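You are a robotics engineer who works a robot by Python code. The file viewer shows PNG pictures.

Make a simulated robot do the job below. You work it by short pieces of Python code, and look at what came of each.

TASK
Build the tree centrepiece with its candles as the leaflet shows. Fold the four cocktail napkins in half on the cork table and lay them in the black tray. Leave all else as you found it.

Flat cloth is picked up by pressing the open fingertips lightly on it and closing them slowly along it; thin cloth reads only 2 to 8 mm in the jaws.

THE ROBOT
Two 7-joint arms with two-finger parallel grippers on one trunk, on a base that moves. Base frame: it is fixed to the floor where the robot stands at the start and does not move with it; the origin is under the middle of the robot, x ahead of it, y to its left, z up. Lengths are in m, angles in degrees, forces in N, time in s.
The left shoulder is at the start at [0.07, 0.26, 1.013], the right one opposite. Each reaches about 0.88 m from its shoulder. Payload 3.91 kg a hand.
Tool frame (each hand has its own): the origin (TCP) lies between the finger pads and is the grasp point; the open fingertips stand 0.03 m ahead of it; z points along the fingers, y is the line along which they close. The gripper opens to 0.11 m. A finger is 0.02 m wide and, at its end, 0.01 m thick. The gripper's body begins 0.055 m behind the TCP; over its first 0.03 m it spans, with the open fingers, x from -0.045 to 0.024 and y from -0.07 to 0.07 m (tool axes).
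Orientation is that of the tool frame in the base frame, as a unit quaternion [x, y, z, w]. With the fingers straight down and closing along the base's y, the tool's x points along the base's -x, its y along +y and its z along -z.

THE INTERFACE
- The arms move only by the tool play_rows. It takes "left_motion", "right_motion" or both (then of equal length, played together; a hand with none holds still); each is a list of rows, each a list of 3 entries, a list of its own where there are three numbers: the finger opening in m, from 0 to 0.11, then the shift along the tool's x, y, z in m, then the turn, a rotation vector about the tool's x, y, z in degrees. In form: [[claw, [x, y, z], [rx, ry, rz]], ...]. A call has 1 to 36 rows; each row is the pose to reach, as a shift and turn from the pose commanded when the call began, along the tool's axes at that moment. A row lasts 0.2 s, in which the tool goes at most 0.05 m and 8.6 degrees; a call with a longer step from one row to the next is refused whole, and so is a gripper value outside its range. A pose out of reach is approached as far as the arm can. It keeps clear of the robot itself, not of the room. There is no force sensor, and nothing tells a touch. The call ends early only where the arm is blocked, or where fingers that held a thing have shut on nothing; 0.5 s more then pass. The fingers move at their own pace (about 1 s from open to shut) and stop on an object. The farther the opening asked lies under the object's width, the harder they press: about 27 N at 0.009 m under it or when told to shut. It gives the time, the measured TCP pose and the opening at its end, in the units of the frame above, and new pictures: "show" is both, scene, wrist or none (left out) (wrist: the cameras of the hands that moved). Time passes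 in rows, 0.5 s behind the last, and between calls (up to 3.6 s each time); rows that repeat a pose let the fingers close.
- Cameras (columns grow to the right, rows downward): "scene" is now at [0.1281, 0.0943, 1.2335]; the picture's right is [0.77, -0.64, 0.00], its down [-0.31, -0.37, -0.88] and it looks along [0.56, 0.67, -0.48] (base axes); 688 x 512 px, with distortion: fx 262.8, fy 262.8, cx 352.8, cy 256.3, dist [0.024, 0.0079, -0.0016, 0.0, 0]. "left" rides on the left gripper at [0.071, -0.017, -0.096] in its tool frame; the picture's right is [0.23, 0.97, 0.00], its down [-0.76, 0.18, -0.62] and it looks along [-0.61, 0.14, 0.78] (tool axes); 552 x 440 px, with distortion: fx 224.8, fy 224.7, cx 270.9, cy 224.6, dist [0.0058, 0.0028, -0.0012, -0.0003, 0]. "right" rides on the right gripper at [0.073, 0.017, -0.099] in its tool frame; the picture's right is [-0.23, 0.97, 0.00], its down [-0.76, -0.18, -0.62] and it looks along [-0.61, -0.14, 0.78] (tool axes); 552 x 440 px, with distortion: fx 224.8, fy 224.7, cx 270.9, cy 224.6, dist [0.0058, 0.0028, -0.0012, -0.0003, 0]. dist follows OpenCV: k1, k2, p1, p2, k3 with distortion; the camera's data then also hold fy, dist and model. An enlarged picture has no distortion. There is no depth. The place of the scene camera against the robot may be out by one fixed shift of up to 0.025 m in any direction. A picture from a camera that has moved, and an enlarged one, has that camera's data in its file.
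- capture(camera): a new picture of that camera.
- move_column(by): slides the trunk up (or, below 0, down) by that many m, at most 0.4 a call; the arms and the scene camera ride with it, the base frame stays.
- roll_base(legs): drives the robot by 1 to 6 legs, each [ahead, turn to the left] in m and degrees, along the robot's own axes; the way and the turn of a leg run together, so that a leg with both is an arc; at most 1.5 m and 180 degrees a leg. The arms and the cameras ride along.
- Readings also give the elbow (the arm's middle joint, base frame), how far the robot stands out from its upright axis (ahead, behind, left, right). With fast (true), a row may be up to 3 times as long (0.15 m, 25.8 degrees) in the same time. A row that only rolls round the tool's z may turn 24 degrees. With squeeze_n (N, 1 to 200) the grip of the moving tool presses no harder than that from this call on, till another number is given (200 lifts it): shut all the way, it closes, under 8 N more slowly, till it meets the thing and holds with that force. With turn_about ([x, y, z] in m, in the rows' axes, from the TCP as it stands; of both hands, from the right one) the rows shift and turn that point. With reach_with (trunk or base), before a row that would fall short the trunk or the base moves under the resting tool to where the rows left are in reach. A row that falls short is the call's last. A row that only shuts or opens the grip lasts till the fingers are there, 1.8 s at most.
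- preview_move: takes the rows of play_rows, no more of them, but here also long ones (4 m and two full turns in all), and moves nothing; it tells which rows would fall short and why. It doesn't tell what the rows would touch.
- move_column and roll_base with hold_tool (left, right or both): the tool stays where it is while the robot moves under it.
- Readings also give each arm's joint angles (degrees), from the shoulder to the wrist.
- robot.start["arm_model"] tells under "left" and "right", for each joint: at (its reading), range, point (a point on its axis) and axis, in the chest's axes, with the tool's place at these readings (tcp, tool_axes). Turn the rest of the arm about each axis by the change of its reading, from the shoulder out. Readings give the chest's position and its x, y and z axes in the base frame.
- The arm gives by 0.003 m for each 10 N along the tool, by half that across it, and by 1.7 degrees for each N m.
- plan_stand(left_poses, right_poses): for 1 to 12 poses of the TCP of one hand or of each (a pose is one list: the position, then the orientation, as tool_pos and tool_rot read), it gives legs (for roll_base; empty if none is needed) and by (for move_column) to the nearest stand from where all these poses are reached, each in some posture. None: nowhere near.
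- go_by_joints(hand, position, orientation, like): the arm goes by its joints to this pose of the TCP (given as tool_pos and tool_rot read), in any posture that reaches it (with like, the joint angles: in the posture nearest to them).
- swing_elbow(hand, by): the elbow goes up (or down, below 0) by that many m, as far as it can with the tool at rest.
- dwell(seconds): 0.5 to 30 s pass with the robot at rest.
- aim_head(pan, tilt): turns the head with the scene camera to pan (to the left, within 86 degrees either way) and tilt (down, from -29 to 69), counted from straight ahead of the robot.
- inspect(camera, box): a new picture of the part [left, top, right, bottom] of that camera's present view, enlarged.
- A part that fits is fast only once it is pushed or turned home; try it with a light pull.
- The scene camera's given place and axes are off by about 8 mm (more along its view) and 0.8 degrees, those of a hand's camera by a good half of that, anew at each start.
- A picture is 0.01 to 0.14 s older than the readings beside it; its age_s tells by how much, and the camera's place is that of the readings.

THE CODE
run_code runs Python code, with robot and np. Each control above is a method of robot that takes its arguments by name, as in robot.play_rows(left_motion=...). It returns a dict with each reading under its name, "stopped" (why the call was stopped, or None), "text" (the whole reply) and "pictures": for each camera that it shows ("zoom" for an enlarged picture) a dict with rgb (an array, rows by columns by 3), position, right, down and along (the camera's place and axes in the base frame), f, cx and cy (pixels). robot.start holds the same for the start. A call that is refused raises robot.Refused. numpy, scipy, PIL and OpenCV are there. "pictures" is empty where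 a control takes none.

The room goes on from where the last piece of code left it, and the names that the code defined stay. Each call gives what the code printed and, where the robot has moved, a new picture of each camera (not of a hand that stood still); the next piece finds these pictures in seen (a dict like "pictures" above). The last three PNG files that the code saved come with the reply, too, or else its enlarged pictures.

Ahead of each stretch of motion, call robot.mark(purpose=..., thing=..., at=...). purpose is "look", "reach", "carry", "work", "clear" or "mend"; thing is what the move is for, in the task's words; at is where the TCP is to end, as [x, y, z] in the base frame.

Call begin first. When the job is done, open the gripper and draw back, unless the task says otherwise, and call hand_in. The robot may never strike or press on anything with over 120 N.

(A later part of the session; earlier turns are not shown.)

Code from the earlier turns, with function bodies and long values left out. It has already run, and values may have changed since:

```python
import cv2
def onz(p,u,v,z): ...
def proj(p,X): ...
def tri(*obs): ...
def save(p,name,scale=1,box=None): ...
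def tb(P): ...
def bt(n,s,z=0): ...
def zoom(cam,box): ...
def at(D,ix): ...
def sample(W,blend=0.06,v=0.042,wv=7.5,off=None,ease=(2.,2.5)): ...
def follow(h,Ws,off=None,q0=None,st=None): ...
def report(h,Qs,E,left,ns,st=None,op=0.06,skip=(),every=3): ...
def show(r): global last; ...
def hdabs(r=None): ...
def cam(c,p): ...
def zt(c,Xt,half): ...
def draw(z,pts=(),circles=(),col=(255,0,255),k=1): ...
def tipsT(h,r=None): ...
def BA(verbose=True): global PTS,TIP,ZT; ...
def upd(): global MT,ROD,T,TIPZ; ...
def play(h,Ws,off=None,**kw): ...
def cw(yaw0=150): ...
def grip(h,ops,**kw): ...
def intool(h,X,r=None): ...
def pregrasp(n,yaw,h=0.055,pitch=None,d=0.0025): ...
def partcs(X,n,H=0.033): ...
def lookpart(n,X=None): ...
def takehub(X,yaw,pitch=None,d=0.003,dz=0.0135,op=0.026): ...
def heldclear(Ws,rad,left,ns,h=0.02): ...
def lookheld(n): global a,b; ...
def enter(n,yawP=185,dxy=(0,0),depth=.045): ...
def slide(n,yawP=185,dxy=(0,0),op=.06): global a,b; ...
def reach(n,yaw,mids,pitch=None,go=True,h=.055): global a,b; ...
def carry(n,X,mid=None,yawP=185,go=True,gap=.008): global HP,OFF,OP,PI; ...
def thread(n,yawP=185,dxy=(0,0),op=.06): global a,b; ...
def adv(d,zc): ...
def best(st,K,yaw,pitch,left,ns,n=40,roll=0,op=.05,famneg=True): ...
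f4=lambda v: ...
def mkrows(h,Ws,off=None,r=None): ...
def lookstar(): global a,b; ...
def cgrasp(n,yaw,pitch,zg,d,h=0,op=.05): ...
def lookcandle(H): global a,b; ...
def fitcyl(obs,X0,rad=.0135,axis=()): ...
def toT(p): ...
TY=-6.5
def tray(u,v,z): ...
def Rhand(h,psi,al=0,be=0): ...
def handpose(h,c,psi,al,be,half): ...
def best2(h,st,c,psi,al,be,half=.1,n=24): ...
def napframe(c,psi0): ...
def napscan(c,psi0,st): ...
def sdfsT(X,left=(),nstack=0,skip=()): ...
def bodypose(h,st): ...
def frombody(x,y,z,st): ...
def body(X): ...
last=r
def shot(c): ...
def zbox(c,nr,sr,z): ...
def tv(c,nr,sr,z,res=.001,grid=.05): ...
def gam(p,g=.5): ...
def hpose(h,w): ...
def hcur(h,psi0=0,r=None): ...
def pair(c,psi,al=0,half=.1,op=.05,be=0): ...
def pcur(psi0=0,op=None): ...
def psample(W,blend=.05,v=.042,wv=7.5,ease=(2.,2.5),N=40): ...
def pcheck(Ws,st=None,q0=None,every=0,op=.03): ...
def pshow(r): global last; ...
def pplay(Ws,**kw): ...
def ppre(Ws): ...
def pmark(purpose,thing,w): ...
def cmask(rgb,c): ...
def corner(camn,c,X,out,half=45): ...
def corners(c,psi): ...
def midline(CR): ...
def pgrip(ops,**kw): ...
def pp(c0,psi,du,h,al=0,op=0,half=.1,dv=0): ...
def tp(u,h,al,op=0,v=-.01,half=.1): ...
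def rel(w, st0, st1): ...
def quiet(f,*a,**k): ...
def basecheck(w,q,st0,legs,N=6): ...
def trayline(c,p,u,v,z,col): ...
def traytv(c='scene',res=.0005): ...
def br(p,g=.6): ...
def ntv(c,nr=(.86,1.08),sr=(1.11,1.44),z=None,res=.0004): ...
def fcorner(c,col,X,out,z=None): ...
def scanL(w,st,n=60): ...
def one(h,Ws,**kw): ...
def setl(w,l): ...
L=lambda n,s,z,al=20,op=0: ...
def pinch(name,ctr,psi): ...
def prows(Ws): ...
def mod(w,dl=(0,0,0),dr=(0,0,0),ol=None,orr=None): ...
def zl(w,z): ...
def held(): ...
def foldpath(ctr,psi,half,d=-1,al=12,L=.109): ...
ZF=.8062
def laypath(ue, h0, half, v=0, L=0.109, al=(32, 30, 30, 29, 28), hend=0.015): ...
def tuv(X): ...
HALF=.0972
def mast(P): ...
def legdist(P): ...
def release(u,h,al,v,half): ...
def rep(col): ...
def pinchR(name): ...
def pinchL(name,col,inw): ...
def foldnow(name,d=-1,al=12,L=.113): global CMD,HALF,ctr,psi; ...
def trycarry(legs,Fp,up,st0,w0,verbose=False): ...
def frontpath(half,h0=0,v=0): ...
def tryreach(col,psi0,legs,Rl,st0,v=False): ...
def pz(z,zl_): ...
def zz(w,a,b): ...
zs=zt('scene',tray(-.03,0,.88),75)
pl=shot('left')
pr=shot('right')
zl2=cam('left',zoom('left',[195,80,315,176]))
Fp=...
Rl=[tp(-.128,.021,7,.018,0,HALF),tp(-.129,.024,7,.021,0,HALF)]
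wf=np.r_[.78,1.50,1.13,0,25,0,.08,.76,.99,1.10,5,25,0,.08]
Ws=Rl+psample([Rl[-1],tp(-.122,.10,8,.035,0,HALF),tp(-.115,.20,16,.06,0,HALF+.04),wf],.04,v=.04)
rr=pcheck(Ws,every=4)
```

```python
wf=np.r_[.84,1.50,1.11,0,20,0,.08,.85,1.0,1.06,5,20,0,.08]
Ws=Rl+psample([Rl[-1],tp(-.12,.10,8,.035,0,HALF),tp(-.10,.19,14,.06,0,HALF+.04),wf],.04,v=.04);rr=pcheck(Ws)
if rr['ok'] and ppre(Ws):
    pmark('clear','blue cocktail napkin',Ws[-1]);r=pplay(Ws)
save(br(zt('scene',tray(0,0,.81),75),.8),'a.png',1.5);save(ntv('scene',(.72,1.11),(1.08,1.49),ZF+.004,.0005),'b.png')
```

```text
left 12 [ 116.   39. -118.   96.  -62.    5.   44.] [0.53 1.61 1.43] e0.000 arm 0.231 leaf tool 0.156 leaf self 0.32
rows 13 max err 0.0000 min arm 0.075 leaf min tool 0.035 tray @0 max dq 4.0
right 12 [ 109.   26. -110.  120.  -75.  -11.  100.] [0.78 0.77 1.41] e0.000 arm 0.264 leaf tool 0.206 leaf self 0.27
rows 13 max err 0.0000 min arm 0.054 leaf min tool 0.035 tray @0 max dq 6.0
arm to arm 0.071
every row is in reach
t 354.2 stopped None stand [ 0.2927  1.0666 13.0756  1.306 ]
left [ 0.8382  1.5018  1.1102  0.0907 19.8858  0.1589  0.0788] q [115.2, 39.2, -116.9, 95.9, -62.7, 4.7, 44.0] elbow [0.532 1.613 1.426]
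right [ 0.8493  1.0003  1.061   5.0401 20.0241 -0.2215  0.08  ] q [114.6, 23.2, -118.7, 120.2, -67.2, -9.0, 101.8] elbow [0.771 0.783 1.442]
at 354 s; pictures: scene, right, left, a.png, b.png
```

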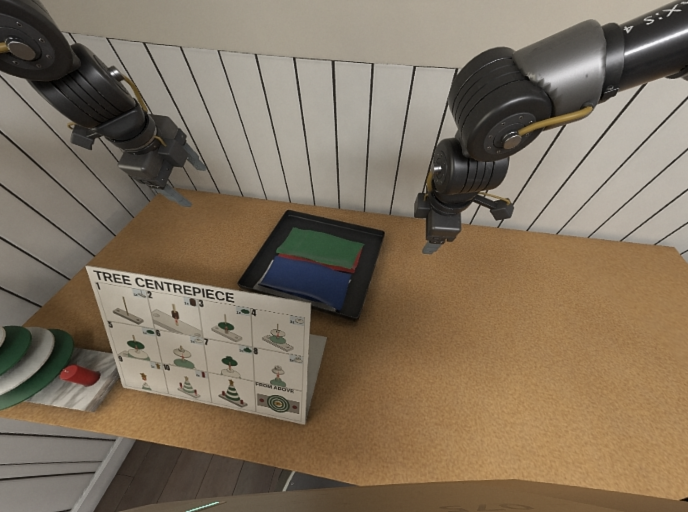

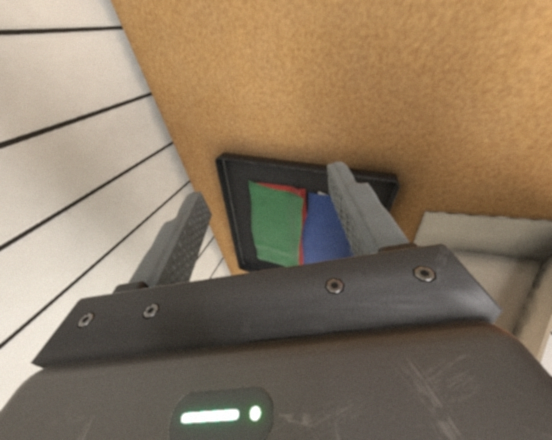

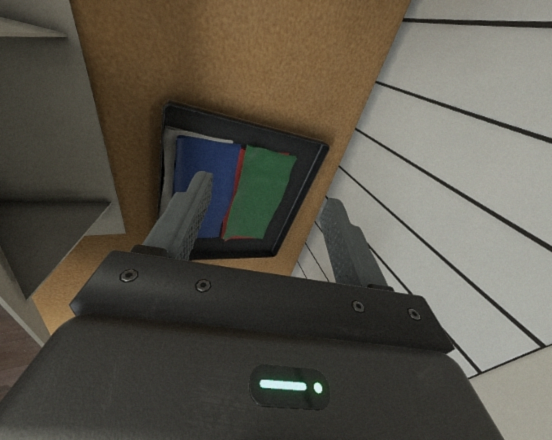

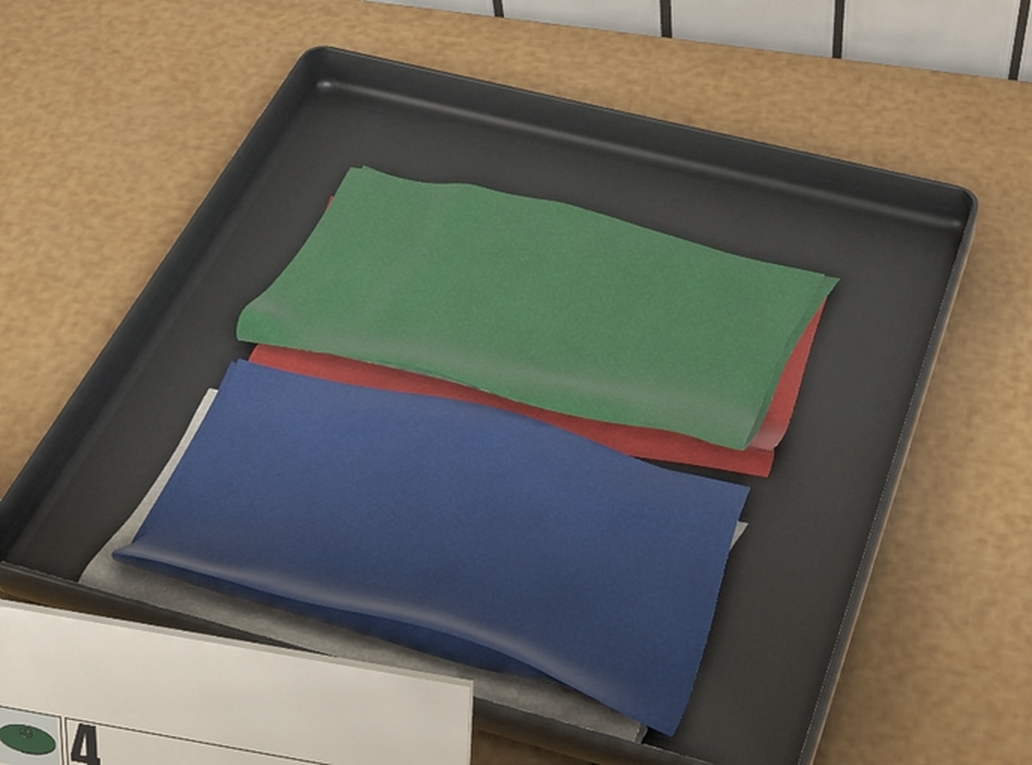

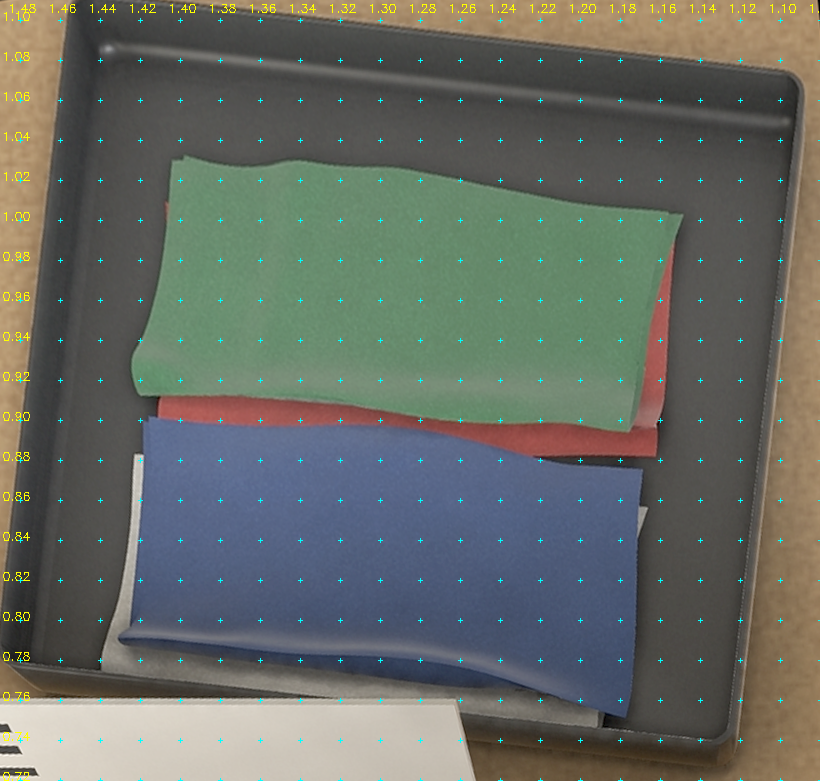

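```python
a=cam('left',zoom('left',[150,105,260,193]));save(br(a,.6),'a.png',1.5)
b=zt('scene',tray(-.12,0,.815),52);save(br(b,.6),'b.png',1.5)
c=cam('right',zoom('right',[285,165,375,237]));save(br(c,.6),'c.png',1.5)
```

```text
at 354 s; pictures: a.png, b.png, c.png
```

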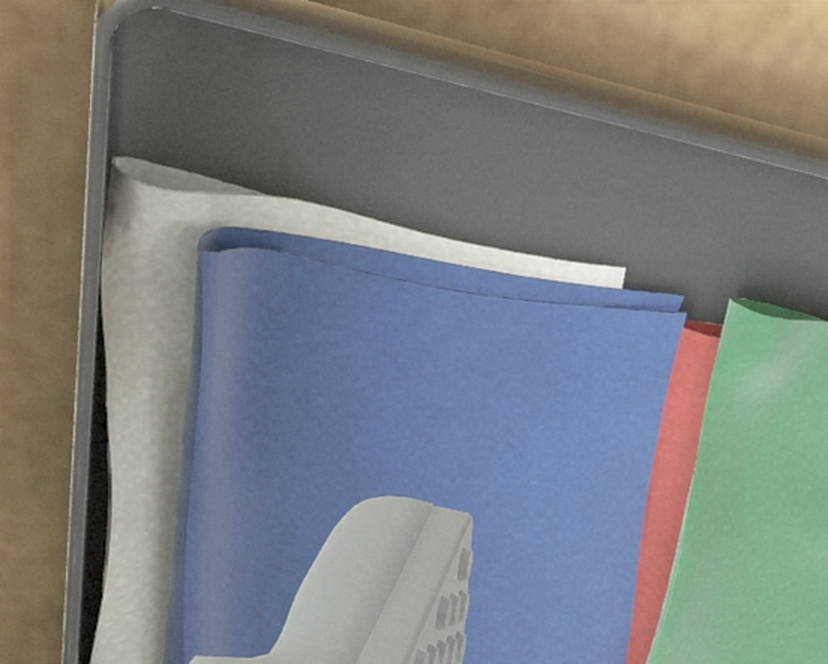

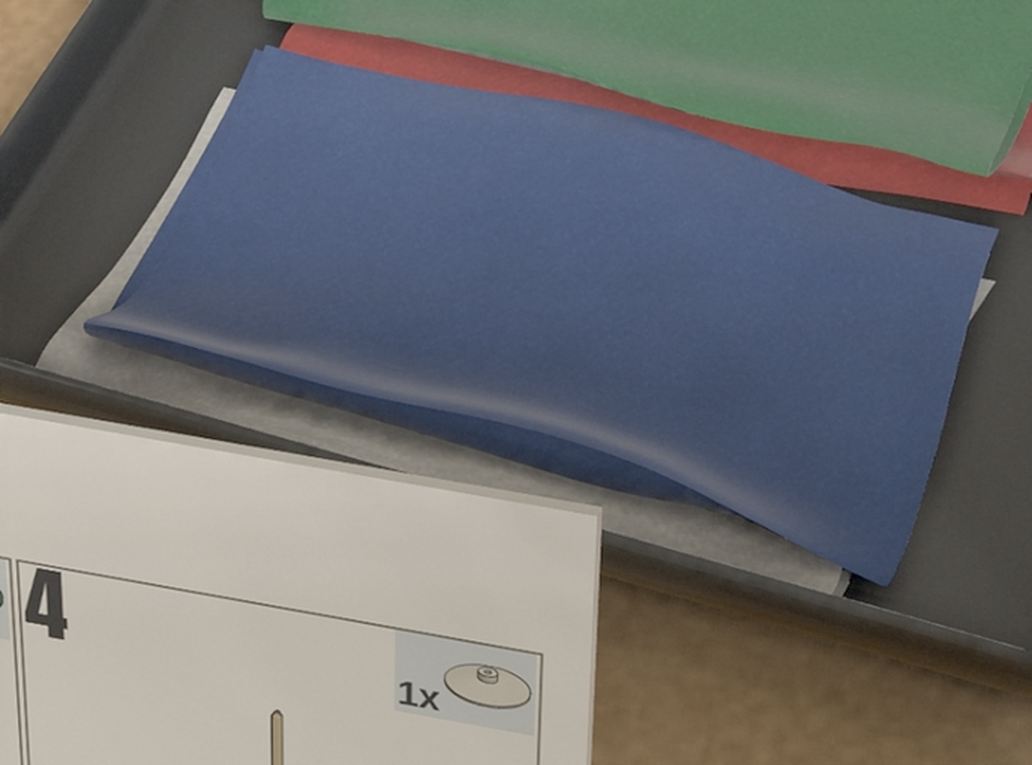

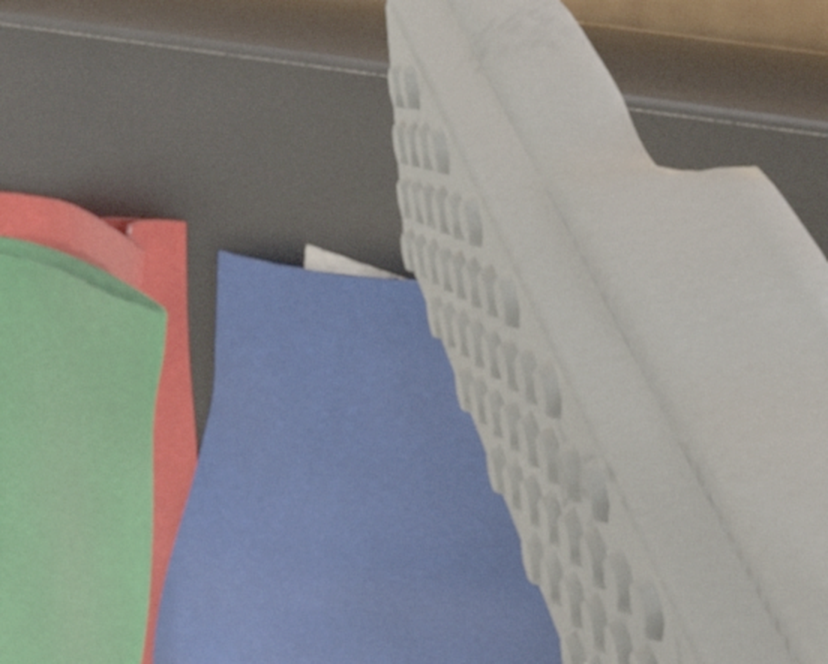

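```python
X,e=tri((b,86/1.5,324/1.5),(a,202/1.5,250/1.5));print('blue crease left end',tuv(tb(X)).round(4),e)
X,e=tri((b,256/1.5,50/1.5),(a,683/1.5,295/1.5));print('blue corner',tuv(tb(X)).round(4),e)
ps=shot('scene');im=np.ascontiguousarray(br(ps,.8))
for X in((.637,1.194,1.066),(.637,1.616,1.066),(.487,1.194,.802),(.487,1.616,.802),(.489,1.673,.897)):
    u,v=proj(ps,bt(*X))[0];cv2.drawMarker(im,(int(round(u)),int(round(v))),(255,0,255),cv2.MARKER_CROSS,7,1)
save(im[230:470,0:380],'a.png',2.6);save(br(zoom('scene',[0,290,160,430]),.8),'b.png',1.4)
print(proj(ps,bt(.4875,1.791,1.148)))
```

```text
blue crease left end [-0.1421  0.124   0.0152] [0.0008749790533973954, 0.0008749790533973457]
blue corner [-0.0261  0.1319  0.0012] [0.0007581435776061402, 0.0007581435776062189]
[[-247.6886  303.3494]]
at 354 s; pictures: a.png, b.png
```

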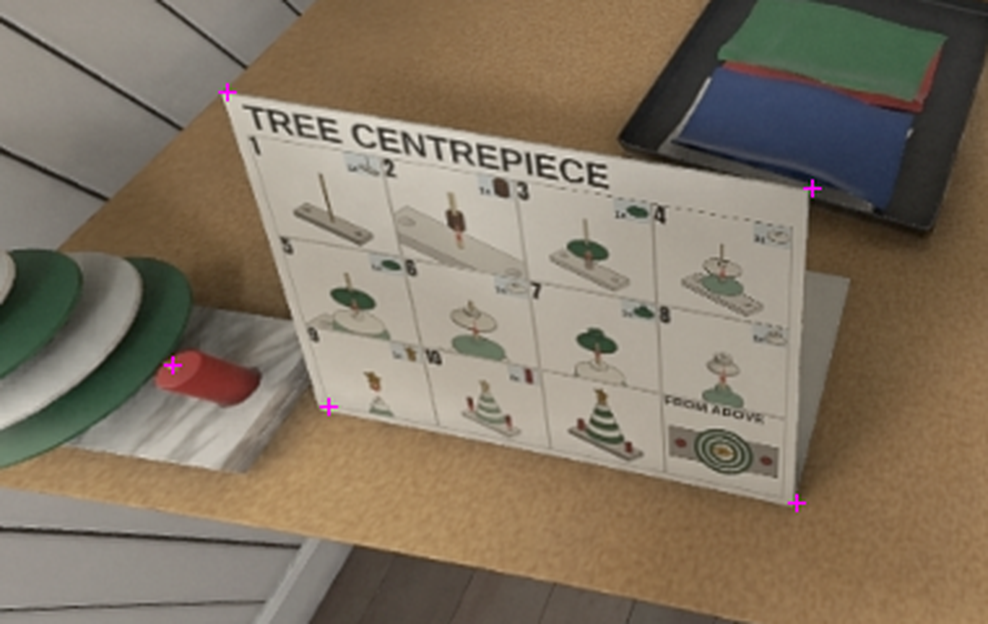

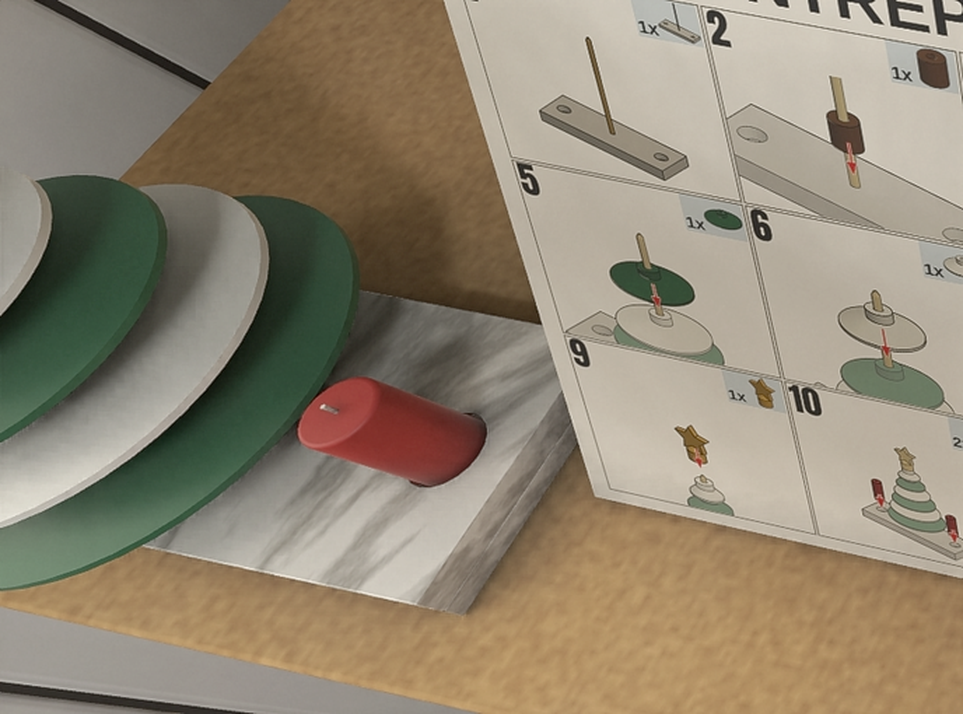

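```python
robot.mark(purpose='look',thing='tree centrepiece',at=list(last['left_tool_pos']))
r=robot.aim_head(pan=38,tilt=45);pshow(r)
save(br(zt('scene',(.4875,1.791,.96),115),.85),'a.png',1.5)
```

```text
t 355.6 stopped None stand [ 0.2927  1.0664 13.0708  1.306 ]
left [ 0.8387  1.5013  1.1101  0.0907 19.8858  0.1589  0.0788] q [115.1, 39.1, -116.9, 95.8, -62.7, 4.6, 44.0] elbow [0.533 1.612 1.425]
right [ 0.8496  1.0005  1.0608  5.0401 20.0241 -0.2215  0.08  ] q [114.5, 23.1, -118.7, 120.0, -67.2, -9.0, 101.7] elbow [0.772 0.784 1.441]
at 356 s; pictures: scene, a.png
```

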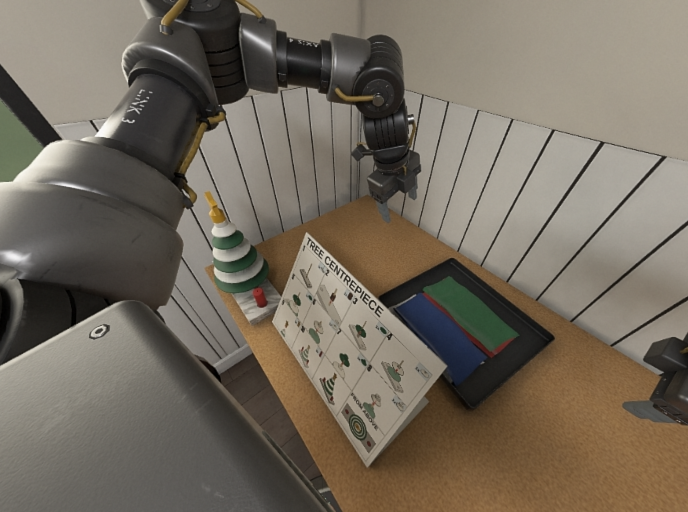

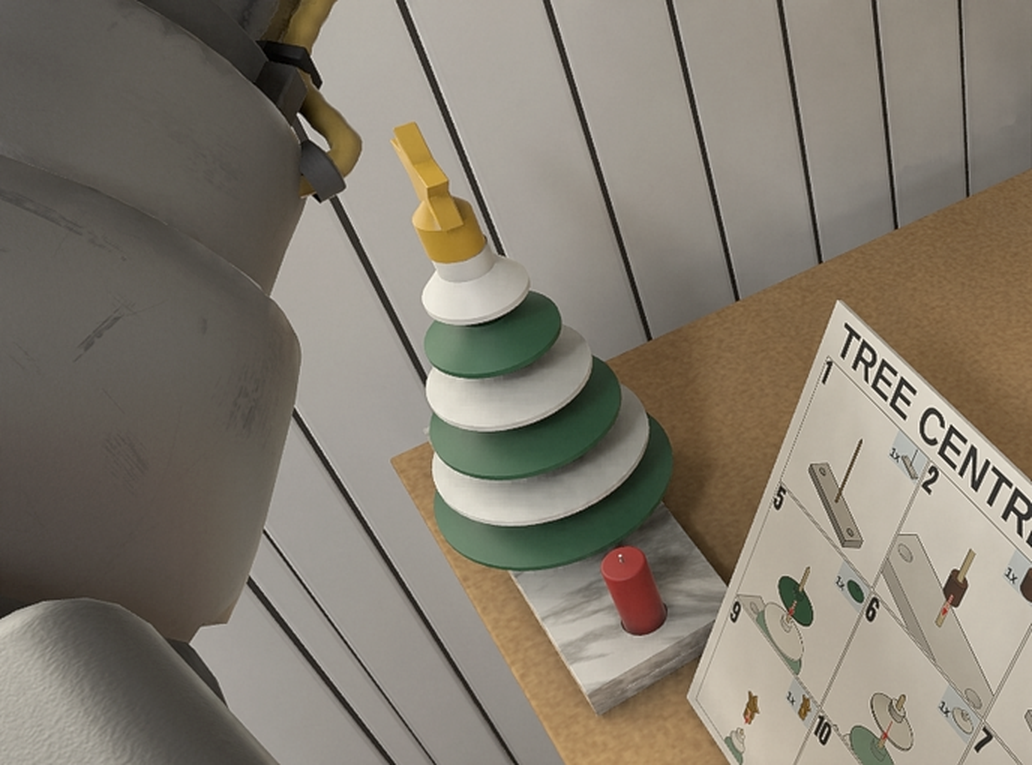

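Request:
hand_in()

```text
Handed in.
```

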